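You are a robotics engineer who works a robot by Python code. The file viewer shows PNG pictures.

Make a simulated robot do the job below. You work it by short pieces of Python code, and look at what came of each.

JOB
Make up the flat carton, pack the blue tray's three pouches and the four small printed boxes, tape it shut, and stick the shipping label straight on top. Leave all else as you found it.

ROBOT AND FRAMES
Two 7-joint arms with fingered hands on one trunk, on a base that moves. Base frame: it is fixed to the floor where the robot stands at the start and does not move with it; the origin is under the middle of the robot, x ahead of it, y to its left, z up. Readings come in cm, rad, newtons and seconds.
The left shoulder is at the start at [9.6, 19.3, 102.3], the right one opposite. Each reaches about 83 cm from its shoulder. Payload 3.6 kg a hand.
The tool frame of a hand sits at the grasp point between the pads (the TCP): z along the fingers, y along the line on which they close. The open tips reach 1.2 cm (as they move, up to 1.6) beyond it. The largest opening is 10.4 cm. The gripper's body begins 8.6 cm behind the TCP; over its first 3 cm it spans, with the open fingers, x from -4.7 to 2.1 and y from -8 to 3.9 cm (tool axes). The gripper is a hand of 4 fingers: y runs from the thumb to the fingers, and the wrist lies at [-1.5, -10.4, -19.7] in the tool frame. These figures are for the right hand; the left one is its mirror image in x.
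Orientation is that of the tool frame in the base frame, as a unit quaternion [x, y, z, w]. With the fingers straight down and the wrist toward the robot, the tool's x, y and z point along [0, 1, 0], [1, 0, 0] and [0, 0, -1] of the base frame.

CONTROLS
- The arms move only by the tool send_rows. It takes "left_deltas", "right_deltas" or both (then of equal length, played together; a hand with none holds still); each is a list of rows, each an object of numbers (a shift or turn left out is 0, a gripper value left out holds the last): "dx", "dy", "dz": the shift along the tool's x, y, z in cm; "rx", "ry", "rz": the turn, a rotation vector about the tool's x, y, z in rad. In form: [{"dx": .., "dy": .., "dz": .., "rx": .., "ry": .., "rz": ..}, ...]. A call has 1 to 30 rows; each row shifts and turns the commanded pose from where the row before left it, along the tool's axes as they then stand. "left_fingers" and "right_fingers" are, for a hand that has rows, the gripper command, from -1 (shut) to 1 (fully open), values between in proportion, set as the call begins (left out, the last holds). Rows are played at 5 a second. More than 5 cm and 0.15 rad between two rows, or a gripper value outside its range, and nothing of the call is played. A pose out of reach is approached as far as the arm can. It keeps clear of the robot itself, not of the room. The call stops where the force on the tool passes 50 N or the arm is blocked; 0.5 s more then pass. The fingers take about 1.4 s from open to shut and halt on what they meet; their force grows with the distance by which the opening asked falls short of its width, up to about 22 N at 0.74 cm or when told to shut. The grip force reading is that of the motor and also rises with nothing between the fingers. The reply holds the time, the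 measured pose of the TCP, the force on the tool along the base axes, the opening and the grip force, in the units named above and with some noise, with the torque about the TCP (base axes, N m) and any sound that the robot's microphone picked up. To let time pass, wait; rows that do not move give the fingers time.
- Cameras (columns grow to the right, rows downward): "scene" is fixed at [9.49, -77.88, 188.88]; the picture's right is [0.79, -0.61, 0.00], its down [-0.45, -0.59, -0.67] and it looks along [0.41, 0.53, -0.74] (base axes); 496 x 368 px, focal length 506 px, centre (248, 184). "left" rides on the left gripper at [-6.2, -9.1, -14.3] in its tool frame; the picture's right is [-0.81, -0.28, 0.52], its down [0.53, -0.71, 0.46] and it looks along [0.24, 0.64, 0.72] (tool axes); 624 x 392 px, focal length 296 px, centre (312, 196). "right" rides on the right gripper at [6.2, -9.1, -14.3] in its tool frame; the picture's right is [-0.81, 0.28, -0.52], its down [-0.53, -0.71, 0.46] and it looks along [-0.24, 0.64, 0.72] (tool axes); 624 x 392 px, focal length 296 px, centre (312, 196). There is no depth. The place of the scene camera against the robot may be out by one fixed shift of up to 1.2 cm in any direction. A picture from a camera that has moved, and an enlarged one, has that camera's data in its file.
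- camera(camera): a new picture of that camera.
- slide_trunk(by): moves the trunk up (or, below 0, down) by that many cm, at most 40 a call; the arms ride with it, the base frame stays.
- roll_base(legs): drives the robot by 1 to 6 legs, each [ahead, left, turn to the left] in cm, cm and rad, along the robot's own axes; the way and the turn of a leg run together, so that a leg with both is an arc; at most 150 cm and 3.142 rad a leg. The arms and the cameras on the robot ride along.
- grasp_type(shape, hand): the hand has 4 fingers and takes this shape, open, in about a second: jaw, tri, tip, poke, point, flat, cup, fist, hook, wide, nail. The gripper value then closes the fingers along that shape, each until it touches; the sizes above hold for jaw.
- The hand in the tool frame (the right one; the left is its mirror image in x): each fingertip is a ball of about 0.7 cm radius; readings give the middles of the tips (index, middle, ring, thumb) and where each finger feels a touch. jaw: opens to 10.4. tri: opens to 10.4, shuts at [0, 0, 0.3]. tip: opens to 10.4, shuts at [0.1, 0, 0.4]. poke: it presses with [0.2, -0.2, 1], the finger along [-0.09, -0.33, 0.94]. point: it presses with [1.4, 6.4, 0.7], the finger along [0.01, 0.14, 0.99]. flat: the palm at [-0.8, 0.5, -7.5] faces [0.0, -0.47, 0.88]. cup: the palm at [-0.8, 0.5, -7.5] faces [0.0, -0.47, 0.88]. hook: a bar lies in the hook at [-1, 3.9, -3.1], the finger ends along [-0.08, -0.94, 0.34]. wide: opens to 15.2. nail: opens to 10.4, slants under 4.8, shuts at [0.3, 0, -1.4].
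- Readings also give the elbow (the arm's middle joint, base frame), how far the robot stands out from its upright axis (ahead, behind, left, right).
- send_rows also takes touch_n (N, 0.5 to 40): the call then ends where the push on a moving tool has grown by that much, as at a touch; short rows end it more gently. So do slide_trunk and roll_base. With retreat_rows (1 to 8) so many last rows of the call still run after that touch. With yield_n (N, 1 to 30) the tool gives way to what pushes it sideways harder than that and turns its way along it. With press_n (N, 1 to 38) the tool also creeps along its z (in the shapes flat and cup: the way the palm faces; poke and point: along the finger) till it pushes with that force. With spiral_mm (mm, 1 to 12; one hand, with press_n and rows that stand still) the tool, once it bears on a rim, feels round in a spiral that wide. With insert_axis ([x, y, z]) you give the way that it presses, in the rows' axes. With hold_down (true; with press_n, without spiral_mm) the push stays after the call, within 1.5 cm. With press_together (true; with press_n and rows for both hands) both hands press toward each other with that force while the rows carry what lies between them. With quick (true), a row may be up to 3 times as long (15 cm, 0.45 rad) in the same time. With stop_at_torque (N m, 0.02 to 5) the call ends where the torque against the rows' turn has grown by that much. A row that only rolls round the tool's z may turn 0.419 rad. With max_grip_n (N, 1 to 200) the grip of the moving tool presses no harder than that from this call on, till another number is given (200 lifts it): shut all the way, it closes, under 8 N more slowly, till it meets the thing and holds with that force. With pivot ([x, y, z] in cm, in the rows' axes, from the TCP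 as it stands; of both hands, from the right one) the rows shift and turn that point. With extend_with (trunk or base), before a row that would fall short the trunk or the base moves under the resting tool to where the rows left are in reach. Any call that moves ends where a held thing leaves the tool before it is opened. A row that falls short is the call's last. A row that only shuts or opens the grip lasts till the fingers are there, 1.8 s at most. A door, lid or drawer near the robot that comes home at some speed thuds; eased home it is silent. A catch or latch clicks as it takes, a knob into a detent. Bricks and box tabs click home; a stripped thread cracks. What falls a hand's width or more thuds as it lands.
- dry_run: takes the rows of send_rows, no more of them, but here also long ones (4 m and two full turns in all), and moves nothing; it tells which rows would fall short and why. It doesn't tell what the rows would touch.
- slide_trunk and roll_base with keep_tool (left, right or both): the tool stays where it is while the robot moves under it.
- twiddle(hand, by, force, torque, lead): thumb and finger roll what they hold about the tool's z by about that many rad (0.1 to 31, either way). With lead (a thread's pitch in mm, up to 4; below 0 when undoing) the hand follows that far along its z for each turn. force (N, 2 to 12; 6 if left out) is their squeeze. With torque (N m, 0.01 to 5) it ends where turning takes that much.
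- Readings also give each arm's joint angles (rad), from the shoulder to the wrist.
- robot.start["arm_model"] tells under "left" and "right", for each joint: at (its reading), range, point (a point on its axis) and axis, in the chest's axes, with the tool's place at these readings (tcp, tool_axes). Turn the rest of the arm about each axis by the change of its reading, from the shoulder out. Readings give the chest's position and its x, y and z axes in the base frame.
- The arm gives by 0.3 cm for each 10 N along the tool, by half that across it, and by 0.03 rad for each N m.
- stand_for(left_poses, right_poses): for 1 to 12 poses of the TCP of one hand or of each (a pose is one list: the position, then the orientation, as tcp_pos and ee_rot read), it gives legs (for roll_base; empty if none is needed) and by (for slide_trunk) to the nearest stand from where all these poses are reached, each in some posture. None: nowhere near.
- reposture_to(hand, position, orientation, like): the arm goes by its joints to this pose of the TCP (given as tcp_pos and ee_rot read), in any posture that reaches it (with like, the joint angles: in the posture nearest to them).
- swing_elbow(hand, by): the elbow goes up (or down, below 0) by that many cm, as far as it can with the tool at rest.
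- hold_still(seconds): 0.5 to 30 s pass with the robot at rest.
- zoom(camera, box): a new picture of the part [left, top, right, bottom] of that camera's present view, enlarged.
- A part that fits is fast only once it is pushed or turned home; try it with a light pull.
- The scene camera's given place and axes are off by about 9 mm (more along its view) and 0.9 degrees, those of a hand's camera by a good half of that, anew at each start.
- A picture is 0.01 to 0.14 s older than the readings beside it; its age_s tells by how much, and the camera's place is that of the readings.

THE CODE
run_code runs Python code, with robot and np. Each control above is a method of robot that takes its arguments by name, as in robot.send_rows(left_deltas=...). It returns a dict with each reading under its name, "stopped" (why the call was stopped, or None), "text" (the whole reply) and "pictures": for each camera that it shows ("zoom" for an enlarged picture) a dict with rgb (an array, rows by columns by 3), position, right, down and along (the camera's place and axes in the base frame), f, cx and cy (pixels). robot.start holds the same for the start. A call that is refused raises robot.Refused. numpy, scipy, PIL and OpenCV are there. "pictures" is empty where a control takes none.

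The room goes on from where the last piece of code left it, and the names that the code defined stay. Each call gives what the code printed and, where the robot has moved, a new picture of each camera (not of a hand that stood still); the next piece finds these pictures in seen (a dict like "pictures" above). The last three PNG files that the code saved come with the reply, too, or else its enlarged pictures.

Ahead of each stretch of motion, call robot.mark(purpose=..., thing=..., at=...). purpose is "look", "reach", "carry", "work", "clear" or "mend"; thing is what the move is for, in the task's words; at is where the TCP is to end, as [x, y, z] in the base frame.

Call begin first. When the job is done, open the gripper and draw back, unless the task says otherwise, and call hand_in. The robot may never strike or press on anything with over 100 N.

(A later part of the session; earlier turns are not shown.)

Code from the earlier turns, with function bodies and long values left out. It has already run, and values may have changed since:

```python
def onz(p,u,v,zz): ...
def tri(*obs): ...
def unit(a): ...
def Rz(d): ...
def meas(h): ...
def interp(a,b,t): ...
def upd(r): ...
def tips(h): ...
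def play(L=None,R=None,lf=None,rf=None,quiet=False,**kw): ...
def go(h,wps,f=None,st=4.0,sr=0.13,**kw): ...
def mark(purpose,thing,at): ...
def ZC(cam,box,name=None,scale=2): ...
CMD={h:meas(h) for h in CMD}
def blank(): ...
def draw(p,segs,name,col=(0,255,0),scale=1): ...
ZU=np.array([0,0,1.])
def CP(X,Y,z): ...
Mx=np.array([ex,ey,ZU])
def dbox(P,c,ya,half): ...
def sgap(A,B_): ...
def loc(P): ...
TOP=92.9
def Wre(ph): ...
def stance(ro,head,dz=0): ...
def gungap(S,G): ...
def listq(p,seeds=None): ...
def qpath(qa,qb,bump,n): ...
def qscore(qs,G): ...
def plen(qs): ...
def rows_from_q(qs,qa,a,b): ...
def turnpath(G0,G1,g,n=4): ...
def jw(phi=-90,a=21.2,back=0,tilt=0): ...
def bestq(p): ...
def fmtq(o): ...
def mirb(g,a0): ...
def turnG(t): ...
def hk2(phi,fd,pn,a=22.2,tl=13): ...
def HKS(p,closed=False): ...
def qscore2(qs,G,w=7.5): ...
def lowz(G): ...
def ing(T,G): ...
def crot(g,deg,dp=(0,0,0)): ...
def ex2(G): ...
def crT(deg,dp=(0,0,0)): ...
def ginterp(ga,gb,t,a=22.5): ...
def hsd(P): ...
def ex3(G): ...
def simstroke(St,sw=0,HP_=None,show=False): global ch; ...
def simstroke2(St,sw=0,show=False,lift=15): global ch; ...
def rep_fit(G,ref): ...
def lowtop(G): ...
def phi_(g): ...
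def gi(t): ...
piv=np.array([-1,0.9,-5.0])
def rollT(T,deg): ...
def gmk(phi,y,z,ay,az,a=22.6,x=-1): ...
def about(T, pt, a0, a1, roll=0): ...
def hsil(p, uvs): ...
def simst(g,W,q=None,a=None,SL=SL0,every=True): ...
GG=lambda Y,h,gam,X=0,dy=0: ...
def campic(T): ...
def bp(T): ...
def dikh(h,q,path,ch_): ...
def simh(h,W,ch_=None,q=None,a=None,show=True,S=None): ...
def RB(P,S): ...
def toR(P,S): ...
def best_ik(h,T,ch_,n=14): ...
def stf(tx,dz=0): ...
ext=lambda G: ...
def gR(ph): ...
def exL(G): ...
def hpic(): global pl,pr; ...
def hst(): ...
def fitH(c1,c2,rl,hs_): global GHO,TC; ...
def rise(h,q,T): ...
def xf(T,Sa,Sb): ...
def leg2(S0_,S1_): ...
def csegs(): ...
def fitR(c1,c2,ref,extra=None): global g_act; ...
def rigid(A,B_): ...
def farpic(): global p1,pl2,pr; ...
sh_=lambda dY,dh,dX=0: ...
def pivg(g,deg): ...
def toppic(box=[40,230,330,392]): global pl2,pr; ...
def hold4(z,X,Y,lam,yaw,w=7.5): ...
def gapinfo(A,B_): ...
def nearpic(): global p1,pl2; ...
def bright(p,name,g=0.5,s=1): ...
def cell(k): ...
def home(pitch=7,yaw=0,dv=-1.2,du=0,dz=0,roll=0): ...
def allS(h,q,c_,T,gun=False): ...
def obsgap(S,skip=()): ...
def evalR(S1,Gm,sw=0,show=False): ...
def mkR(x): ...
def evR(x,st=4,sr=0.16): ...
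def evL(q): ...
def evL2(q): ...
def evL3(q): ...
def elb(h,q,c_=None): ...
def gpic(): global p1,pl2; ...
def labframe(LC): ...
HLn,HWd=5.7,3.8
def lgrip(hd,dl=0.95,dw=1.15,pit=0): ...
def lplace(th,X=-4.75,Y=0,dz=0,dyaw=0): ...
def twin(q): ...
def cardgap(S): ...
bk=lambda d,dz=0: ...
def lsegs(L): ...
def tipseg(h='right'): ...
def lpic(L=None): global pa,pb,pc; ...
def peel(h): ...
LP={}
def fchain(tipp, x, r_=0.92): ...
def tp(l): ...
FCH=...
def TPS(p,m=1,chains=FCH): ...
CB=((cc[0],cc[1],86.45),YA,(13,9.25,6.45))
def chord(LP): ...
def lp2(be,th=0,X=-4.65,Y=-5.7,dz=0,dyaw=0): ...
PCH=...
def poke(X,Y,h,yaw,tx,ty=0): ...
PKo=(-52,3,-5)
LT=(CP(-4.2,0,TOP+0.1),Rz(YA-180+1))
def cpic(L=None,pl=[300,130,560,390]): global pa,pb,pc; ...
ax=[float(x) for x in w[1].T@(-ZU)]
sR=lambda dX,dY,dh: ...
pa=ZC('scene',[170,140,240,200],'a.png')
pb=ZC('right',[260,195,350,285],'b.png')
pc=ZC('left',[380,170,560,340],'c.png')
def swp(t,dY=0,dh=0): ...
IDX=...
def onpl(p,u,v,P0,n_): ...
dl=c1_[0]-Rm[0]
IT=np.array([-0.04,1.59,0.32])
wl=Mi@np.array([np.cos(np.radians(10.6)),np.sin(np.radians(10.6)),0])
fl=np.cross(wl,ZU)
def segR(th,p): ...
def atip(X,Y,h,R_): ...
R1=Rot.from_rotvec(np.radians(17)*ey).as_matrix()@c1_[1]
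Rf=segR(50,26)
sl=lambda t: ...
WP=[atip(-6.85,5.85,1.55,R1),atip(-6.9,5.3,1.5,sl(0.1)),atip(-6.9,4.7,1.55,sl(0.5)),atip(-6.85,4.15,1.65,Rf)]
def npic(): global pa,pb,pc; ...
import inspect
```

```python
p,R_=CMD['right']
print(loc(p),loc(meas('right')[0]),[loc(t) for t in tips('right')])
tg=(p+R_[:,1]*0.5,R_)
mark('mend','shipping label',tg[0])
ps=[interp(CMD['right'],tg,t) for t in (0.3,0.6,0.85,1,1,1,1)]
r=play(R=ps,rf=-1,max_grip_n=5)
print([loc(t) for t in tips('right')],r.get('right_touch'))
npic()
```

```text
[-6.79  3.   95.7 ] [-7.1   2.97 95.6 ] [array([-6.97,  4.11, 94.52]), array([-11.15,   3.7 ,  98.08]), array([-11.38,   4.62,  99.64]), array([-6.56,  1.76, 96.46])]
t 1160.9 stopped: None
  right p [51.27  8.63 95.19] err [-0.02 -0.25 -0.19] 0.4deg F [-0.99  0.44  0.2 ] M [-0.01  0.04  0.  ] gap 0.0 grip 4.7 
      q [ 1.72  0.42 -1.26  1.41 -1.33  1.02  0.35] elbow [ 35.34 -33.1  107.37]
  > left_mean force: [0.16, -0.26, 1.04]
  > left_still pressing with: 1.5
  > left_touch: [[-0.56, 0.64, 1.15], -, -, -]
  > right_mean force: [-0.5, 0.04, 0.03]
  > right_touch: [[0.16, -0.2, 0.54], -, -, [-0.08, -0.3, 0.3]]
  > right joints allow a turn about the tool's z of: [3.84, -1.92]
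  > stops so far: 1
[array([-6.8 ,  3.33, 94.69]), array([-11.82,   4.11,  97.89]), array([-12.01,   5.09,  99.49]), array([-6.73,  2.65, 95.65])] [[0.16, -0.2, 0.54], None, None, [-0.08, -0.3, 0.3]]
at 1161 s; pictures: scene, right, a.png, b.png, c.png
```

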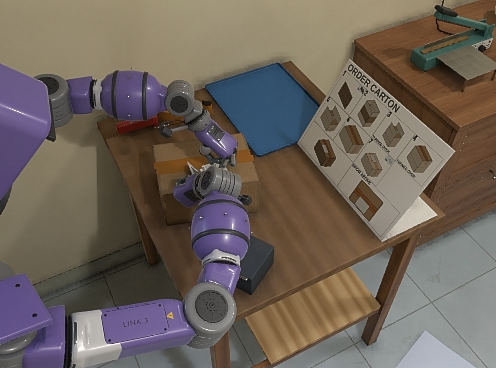

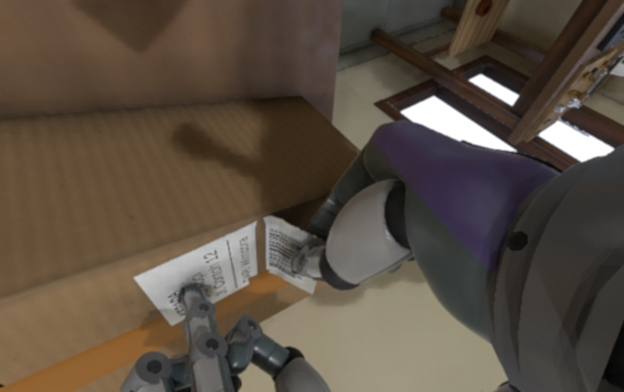

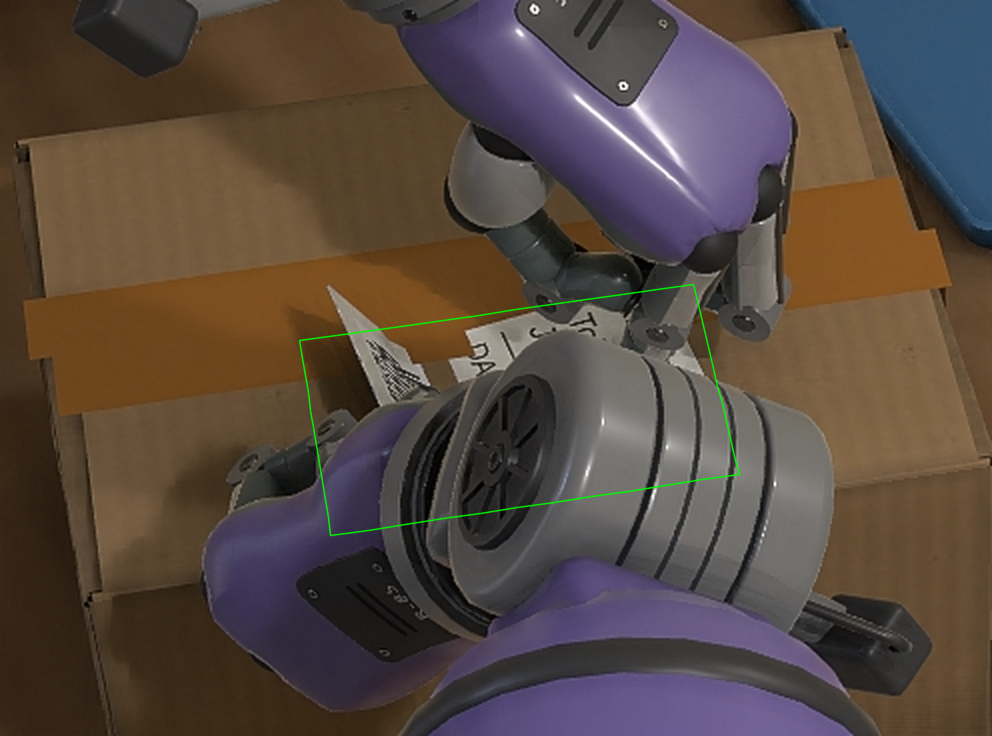

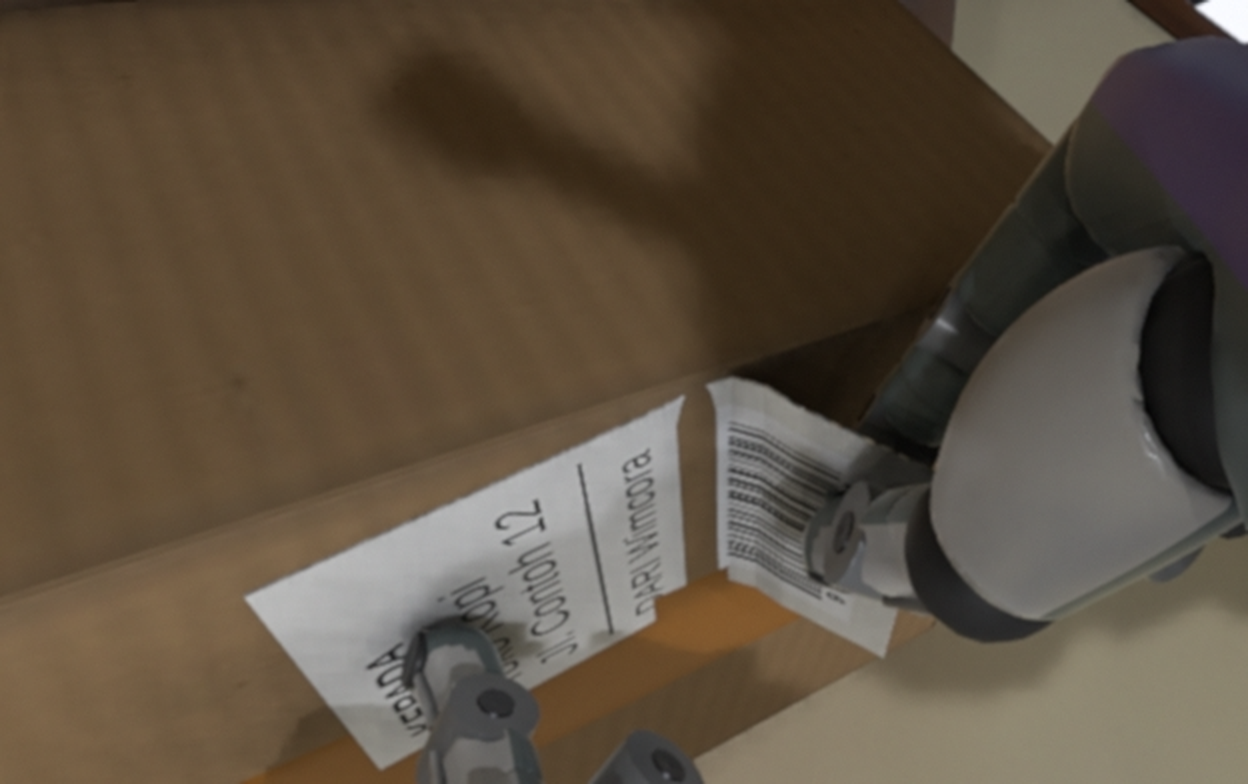

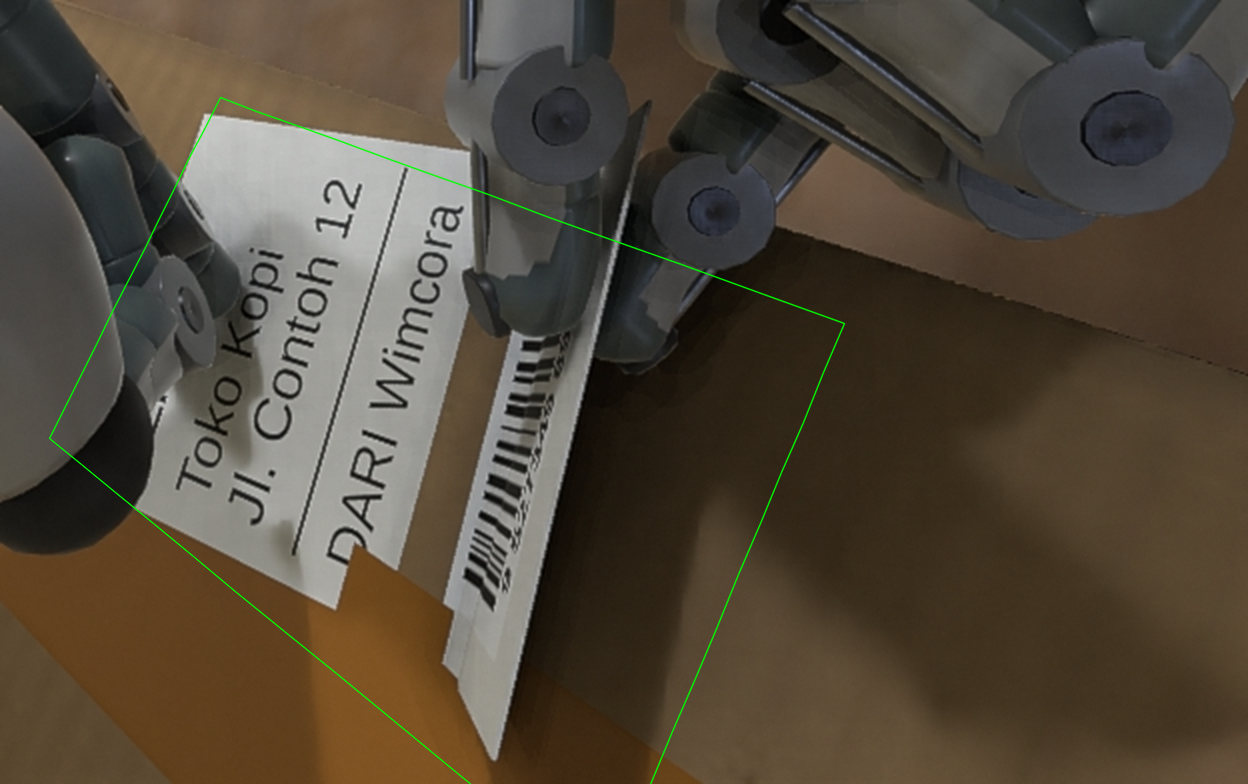

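```python
print(fl,wl,Mx@fl if Mx.shape==(3,3) else None)
p,R_=CMD['right']
tg=(p+ZU*1.3+fl*0.2,R_)
mark('mend','shipping label',tg[0])
ps=[interp(CMD['right'],tg,t) for t in (0.2,0.4,0.6,0.8,1,1,1)]
r=play(R=ps)
print([loc(t) for t in tips('right')],r.get('right_touch'))
npic()
```

```text
[ 0.99 -0.13  0.  ] [0.13 0.99 0.  ] [ 0.18 -0.98  0.  ]
t 1162.4 stopped: None
  right p [51.34  8.63 96.7 ] err [-0.14 -0.22  0.02] 0.4deg F [-0.61 -0.    0.3 ] M [ 0.01  0.01 -0.01] gap 0.0 grip 5.3 
      q [ 1.74  0.42 -1.25  1.41 -1.32  1.04  0.37] elbow [ 35.88 -32.98 108.33]
  > left_mean force: [-0.35, 0.3, 1.19]
  > left_still pressing with: 1.5
  > left_touch: [[-0.42, 0.69, 1.09], -, -, -]
  > right_mean force: [-0.55, 1.01, 0.15]
  > right_touch: [[0.26, -0.21, 0.42], -, -, [0.04, -0.27, 0.26]]
  > right joints allow a turn about the tool's z of: [3.84, -2.094]
  > stops so far: 1
[array([-6.77,  3.26, 96.2 ]), array([-12.15,   4.23,  99.51]), array([-12.27,   5.19, 100.96]), array([-6.71,  2.58, 97.16])] [[0.26, -0.21, 0.42], None, None, [0.04, -0.27, 0.26]]
at 1162 s; pictures: scene, right, a.png, b.png, c.png
```

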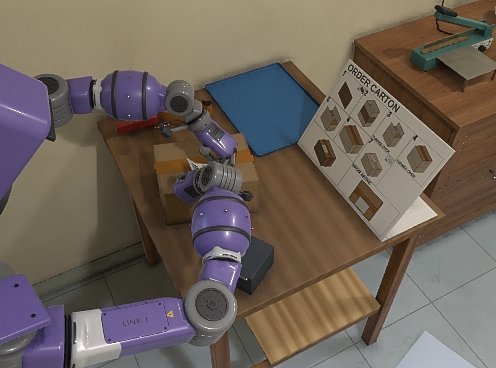

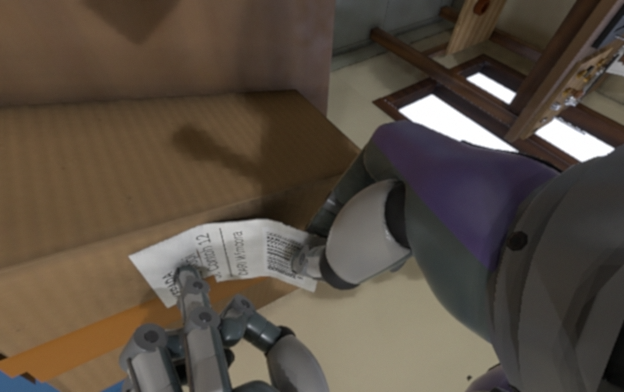

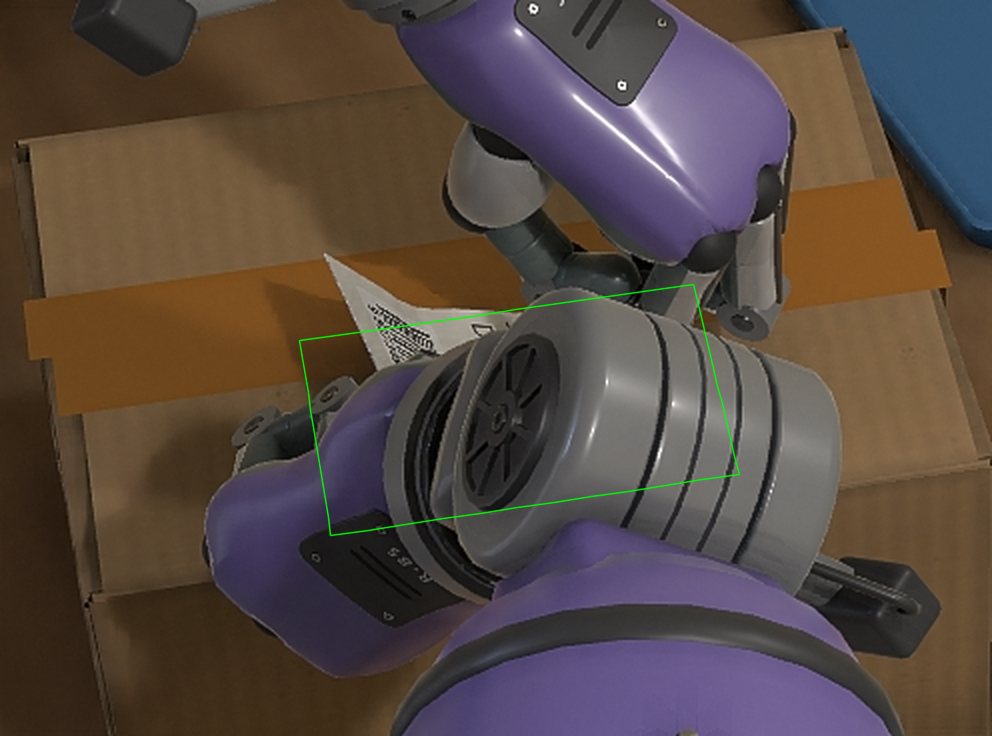

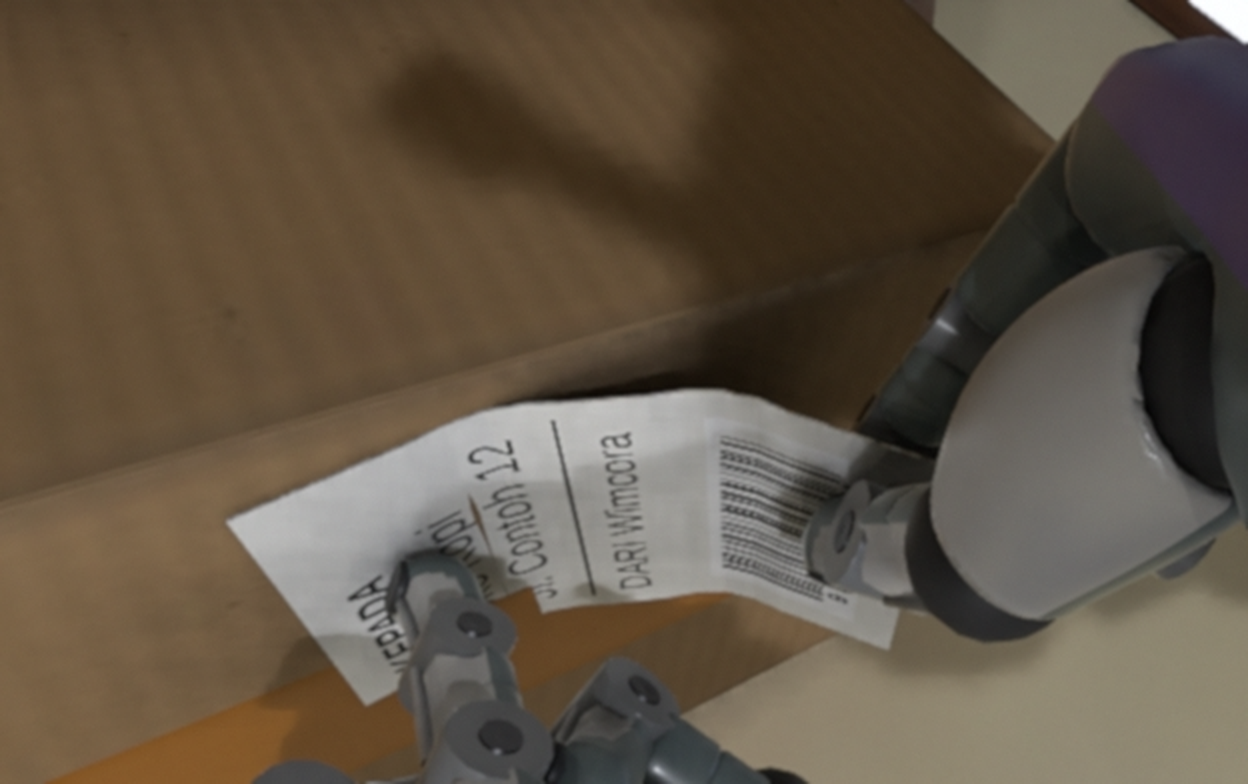

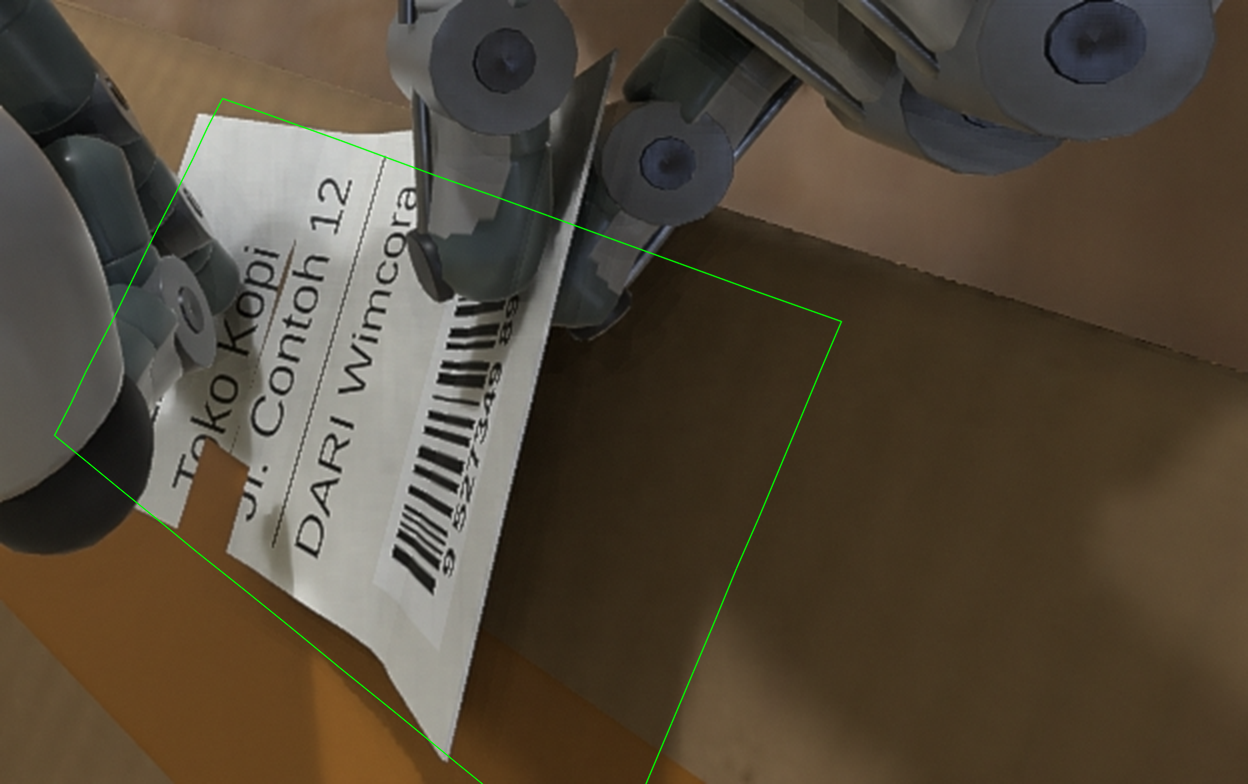

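```python
for h in (0.0,0.15,0.3):
    Bq=loc(onz(pb,227,521,TOP+h));Aq=loc(onz(pb,365,705,TOP+h));Bl=loc(onz(pc,198,114,TOP+h))
    print(h,Bq,Aq,Bl,np.linalg.norm(Aq-Bq),np.degrees(np.arctan2(Aq[1]-Bq[1],Aq[0]-Bq[0])))
X_,e=tri((pb,227,521),(pc,198,114));print('B',loc(X_),e)
X_,e=tri((pb,889,648),(pc,444,762),(pa,325,254));print('D',loc(X_),e)
print([loc(t) for t in tips('left')])
```

```text
0.0 [-6.87 -6.23 92.9 ] [ 0.63 -4.71 92.9 ] [-7.4  -6.25 92.9 ] 7.6524767232576405 11.456769106711741
0.15 [-7.08 -6.24 93.05] [ 0.32 -4.74 93.05] [-7.38 -6.11 93.05] 7.550496672405068 11.458752345877201
0.3 [-7.29 -6.25 93.2 ] [ 0.01 -4.77 93.2 ] [-7.36 -5.98 93.2 ] 7.448516630846709 11.460789891378234
B [-7.33 -6.17 93.13] [0.11, 0.11]
D [-1.81  4.73 97.61] [0.12, 0.12, 0.02]
[array([-4.41, -3.49, 93.8 ]), array([-3.54, -3.63, 99.1 ]), array([ -2.16,  -4.18, 100.  ]), array([-4.74, -2.78, 98.31])]
at 1162 s; pictures: none, as the robot has not moved
```

```python
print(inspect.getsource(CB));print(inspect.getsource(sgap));print(FCH,IDX,PCH,IT,dl)
piv=CP(-4.41,-3.49,TOP)
def swing(P,a): return (piv+Rz(a)@(P[0]-piv),Rz(a)@P[1])
for a in (0,-5,-10.5,-13):
    P=swing(CMD['right'],a)
    print(a,loc(P[0]),CB(TPS(P)),sgap(TPS(P),TPS(meas('left'),-1,PCH)))
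blank()
```

```text
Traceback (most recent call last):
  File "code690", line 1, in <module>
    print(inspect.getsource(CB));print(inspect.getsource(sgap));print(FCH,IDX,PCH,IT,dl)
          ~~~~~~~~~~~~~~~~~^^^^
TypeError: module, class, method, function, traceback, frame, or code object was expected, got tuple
at 1162 s; pictures: none, as the robot has not moved
```

```python
piv=CP(-4.41,-3.49,TOP)
def swing(P,a): return (piv+Rz(a)@(P[0]-piv),Rz(a)@P[1])
def cgap(S): return round(float((dbox(S[:,:3],*CB)-S[:,3]).min()),2)
for a in (0,-5,-10.5,-13):
    P=swing(CMD['right'],a)
    print(a,loc(P[0]),cgap(TPS(P)),sgap(TPS(P),TPS(meas('left'),-1,PCH)))
print((Mx@CMD['right'][1]).round(2))
```

```text
0 [-6.82  3.18 96.68] 1.8 2.7
-5 [-6.23  3.37 96.68] 1.7 2.4
-10.5 [-5.57  3.51 96.68] 1.7 2.1
-13 [-5.26  3.55 96.68] 1.7 1.9
[[-0.32 -0.14  0.94]
 [-0.65  0.75 -0.11]
 [-0.69 -0.64 -0.34]]
at 1162 s; pictures: none, as the robot has not moved
```

```python
P0=CMD['right']
ps=[swing(P0,a) for a in (-1.5,-3,-4.5,-6,-7.5,-9,-10.5,-10.5,-10.5)]
mark('mend','shipping label',ps[-1][0])
r=play(R=ps)
print([loc(t) for t in tips('right')],r.get('right_touch'))
npic()
```

```text
t 1164.7 stopped: None
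  right p [51.55  9.96 96.53] err [-0.01 -0.19 -0.15] 0.4deg F [ 0.46 -0.33  0.1 ] M [-0.02  0.01  0.01] gap 0.0 grip 5.0 
      q [ 1.77  0.43 -1.34  1.52 -1.49  0.87  0.69] elbow [ 35.69 -33.3  108.82]
  > left_mean force: [-0.04, 0.28, 0.7]
  > left_still pressing with: 1.5
  > left_touch: [[-0.49, 0.51, 1.07], -, -, -]
  > right_mean force: [-0.38, 0.07, -0.09]
  > right_touch: [[0.19, -0.17, 0.38], -, -, [-0.02, -0.24, 0.38]]
  > right joints allow a turn about the tool's z of: [3.316, -2.618]
  > stops so far: 1
[array([-5.45,  3.41, 96.03]), array([-10.56,   5.35,  99.35]), array([-10.49,   6.32, 100.8 ]), array([-5.51,  2.73, 96.98])] [[0.19, -0.17, 0.38], None, None, [-0.02, -0.24, 0.38]]
at 1165 s; pictures: scene, right, a.png, b.png, c.png
```

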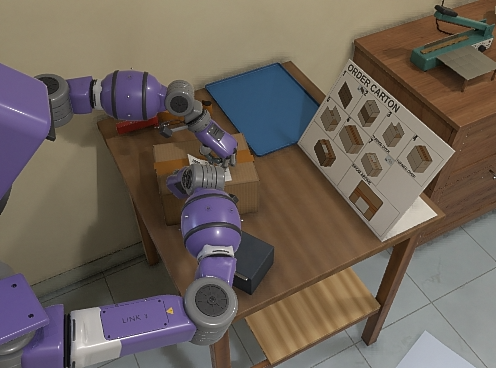

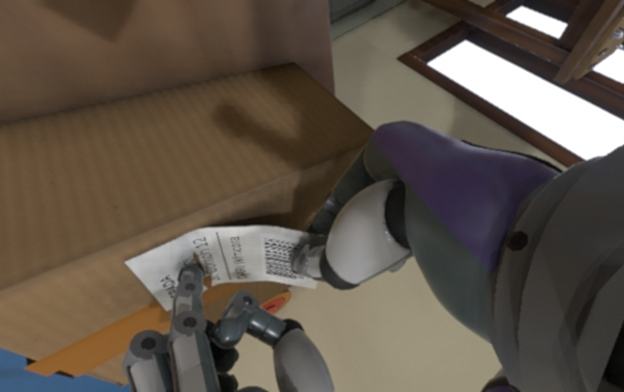

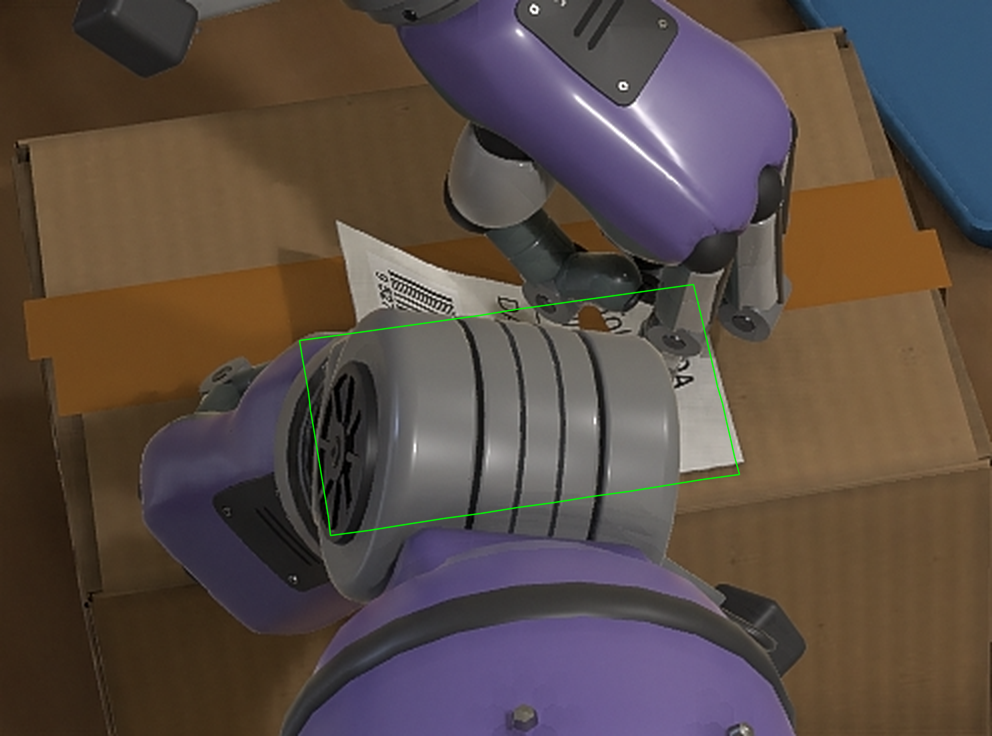

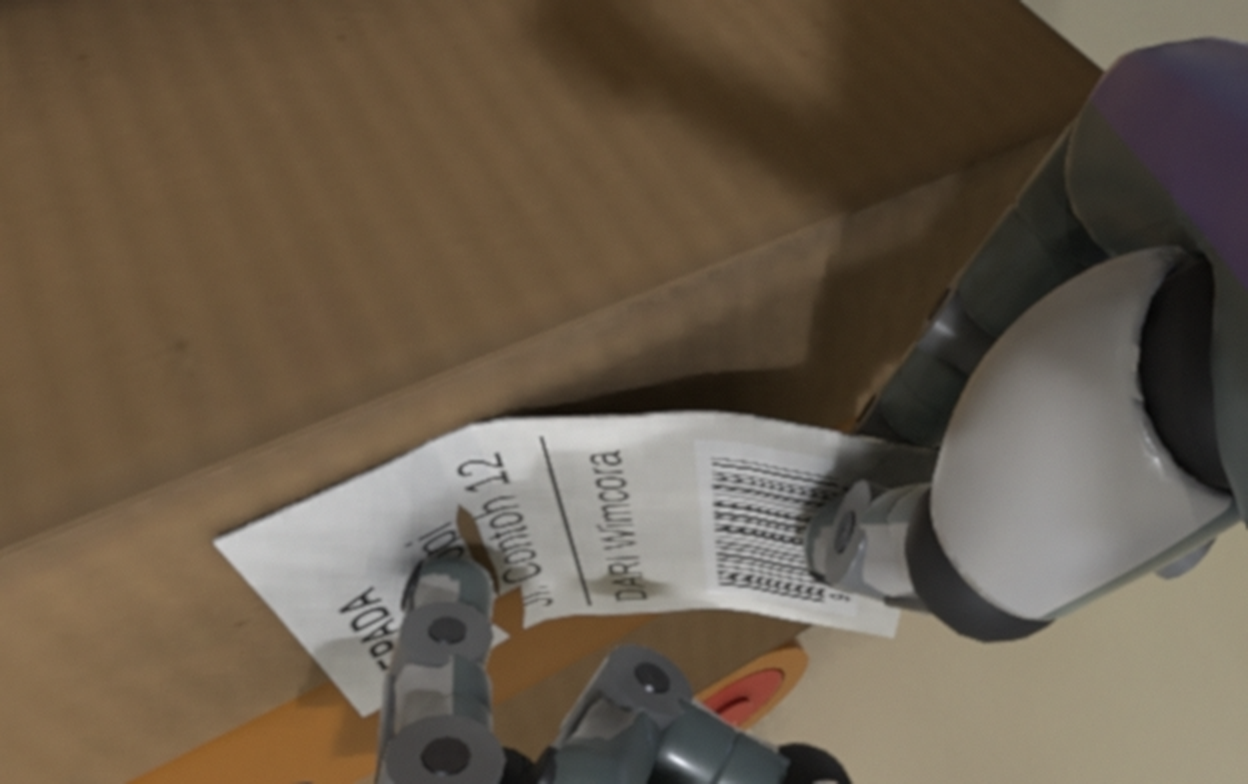

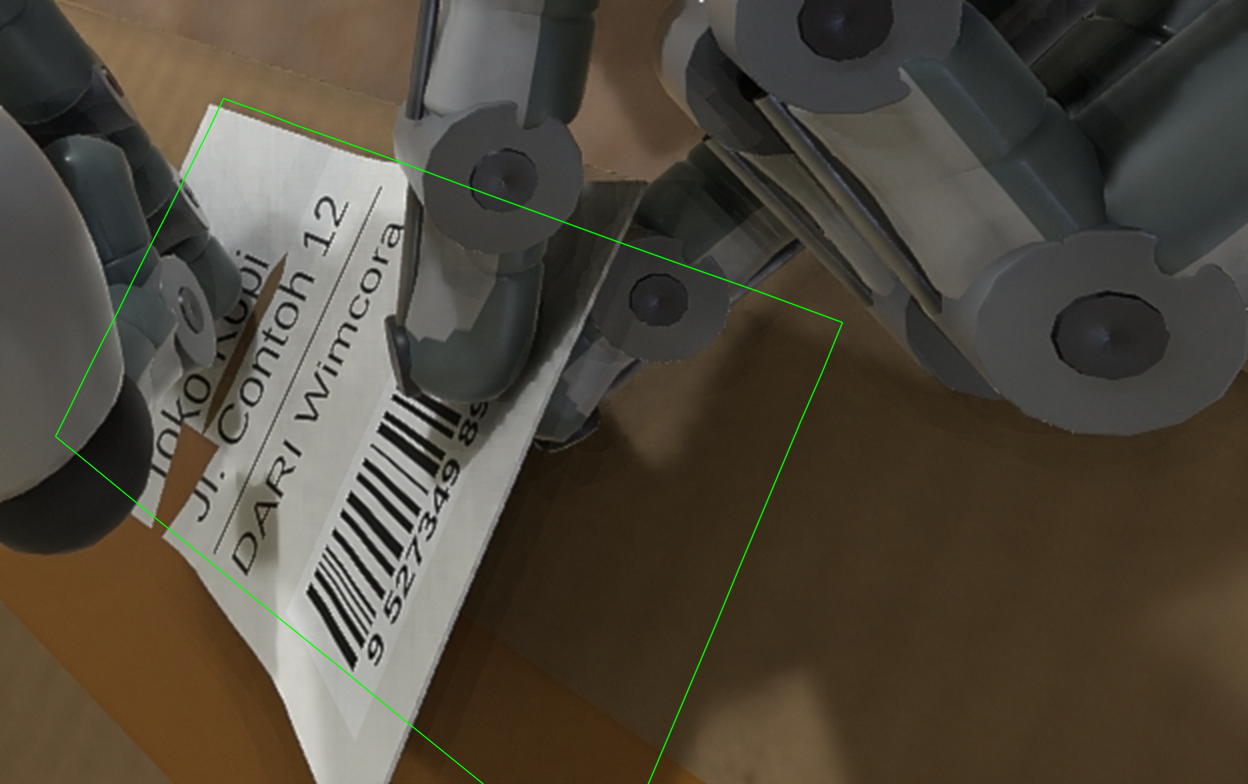

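```python
Bq,e=tri((pb,215,541),(pc,210,104),(pa,744,462));print('B',loc(Bq),e)
for h in (0.1,0.2):
    Bq=loc(onz(pb,215,541,TOP+h));Aq=loc(onz(pb,363,716,TOP+h));Hq=loc(onz(pb,470,425,TOP+h))
    print(h,Bq,Aq,Hq,np.linalg.norm(Aq-Bq),np.degrees(np.arctan2(Aq[1]-Bq[1],Aq[0]-Bq[0])),np.degrees(np.arctan2(-(Hq[0]-Bq[0]),Hq[1]-Bq[1])))
# crease in the right camera
for uv in ((0,548),(400,393),(835,215)):print(loc(onz(pb,*uv,TOP)))
print(loc(onz(pa,744,462,TOP+.1)),loc(onz(pa,681,472,TOP+.1)),loc(onz(pa,716,352,TOP+.1)))
Dq,e=tri((pb,894,637),(pa,337,221));print('D',loc(Dq),e)
print(ax,PKo)
```

```text
B [-7.64 -5.98 93.17] [0.1, 0.09, 0.01]
0.1 [-7.3  -6.11 93.  ] [ 0.38 -5.83 93.  ] [-7.54 -2.27 93.  ] 7.685102471665553 2.087983832723346 3.576334374997354
0.2 [-7.44 -6.08 93.1 ] [ 0.16 -5.81 93.1 ] [-7.68 -2.28 93.1 ] 7.604794540288383 2.0346522531262163 3.6138807520036336
[-8.85 -8.1  92.9 ]
[-8.85 -3.06 92.9 ]
[-9.09  4.67 92.9 ]
[-7.47 -5.99 93.  ] [-7.52 -4.2  93.  ] [-3.12 -5.87 93.  ]
D [-0.42  4.22 97.48] [0.05, 0.05]
[-0.08703629883128321, 0.05233595624294385, 0.9948294478803331] (-52, 3, -5)
at 1165 s; pictures: none, as the robot has not moved
```

```python
mark('work','shipping label',meas('left')[0])
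r=upd(robot.send_rows(left_deltas=[{}]*8,press_n=12,hold_down=True,insert_axis=ax))
print(r['stopped'],r.get('left_mean force'),[loc(t) for t in tips('left')][0])
mark('clear','shipping label',CMD['right'][0])
r=play(R=[CMD['right']]*4,rf=-0.7,max_grip_n=200)
print([loc(t) for t in tips('right')],r.get('right_touch'))
npic()
```

```text
None [0.11, -0.53, 9.96] [-4.25 -3.31 93.84]
t 1169.2 stopped: None
  right p [51.37  9.91 96.55] err [-0.19 -0.24 -0.13] 0.3deg F [0.77 0.23 0.6 ] M [ 0.04 -0.    0.01] gap 1.39 grip 0.0 
      q [ 1.77  0.43 -1.34  1.52 -1.49  0.87  0.68] elbow [ 35.69 -33.3  108.82]
  > left_mean force: [-2.56, 1.19, 12.06]
  > left_still pressing with: 12
  > left_touch: [[-0.49, 0.25, 1.04], -, -, -]
  > right_mean force: [0.99, -0.44, -0.54]
  > right joints allow a turn about the tool's z of: [3.316, -2.618]
  > stops so far: 1
[array([-5.49,  4.55, 95.33]), array([-9.61,  5.1 , 98.94]), array([ -9.65,   6.  , 100.56]), array([-5.59,  2.26, 97.43])] None
at 1169 s; pictures: scene, right, a.png, b.png, c.png
```

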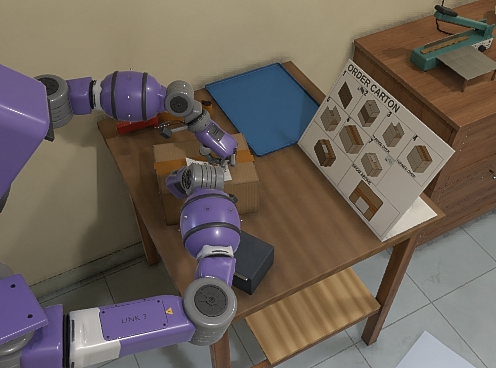

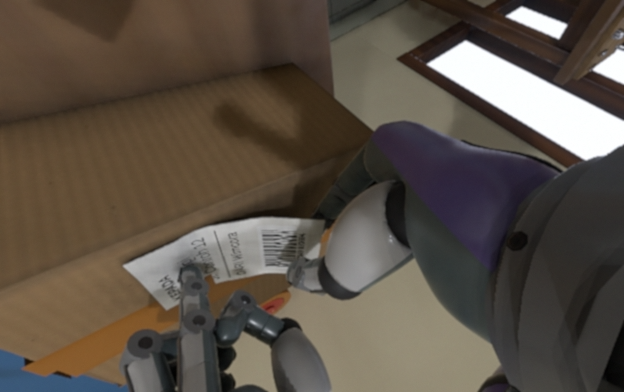

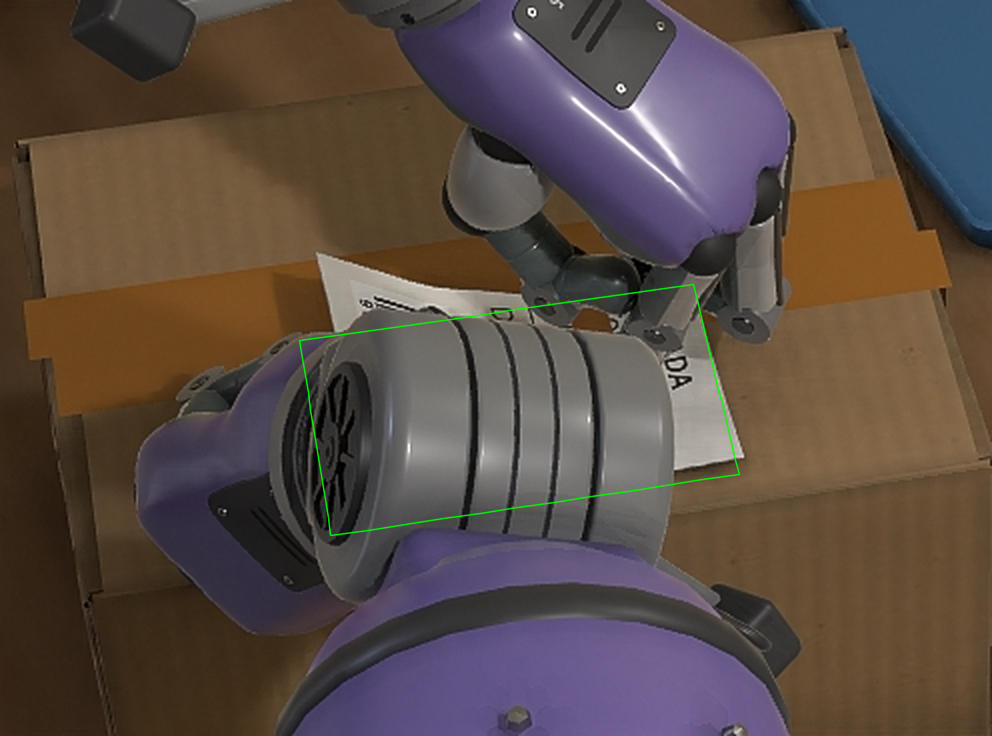

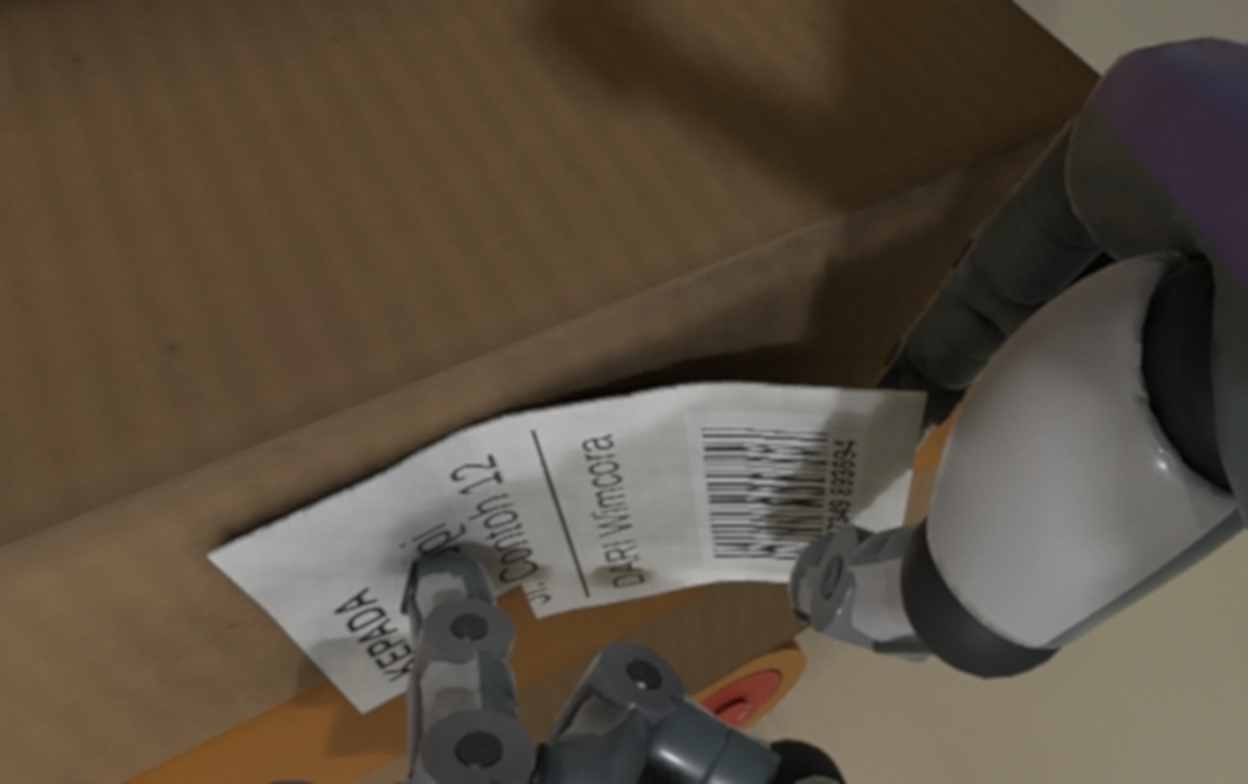

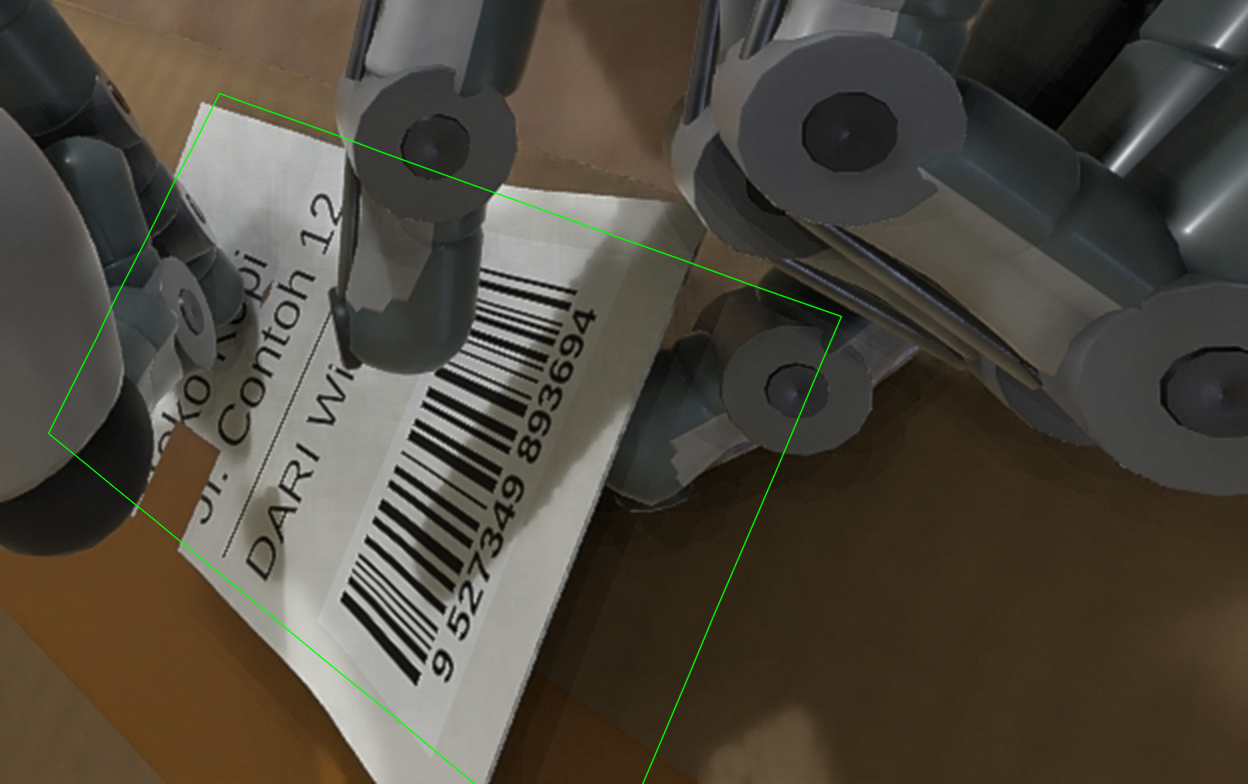

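```python
d=unit(CP(-5.49,4.55,TOP)-CP(-4.3,-3.35,TOP))
P0=CMD['right']
ps=[(P0[0]+d*s,P0[1]) for s in (0.3,0.6,0.9,1.2,1.5,1.8,1.8)]
print(cgap(TPS(ps[-1],1,IDX)))
mark('clear','shipping label',P0[0]+d*3.5)
r=play(R=ps)
print([loc(t) for t in tips('right')],r.get('right_touch'))
npic()
```

```text
1.35
t 1170.7 stopped: None
  right p [49.78 10.34 96.63] err [ 0.   -0.1  -0.05] 0.3deg F [ 0.23 -0.77  0.2 ] M [ 0.03 -0.    0.01] gap 1.39 grip 0.1 
      q [ 1.77  0.44 -1.35  1.59 -1.54  0.85  0.76] elbow [ 36.   -33.36 108.91]
  > left_still pressing with: 12
  > left_touch: [[-0.44, 0.41, 0.91], -, -, -]
  > right joints allow a turn about the tool's z of: [3.316, -2.618]
  > stops so far: 1
[array([-5.57,  6.19, 95.41]), array([-9.68,  6.74, 99.02]), array([ -9.73,   7.64, 100.64]), array([-5.66,  3.9 , 97.51])] None
at 1171 s; pictures: scene, right, a.png, b.png, c.png
```

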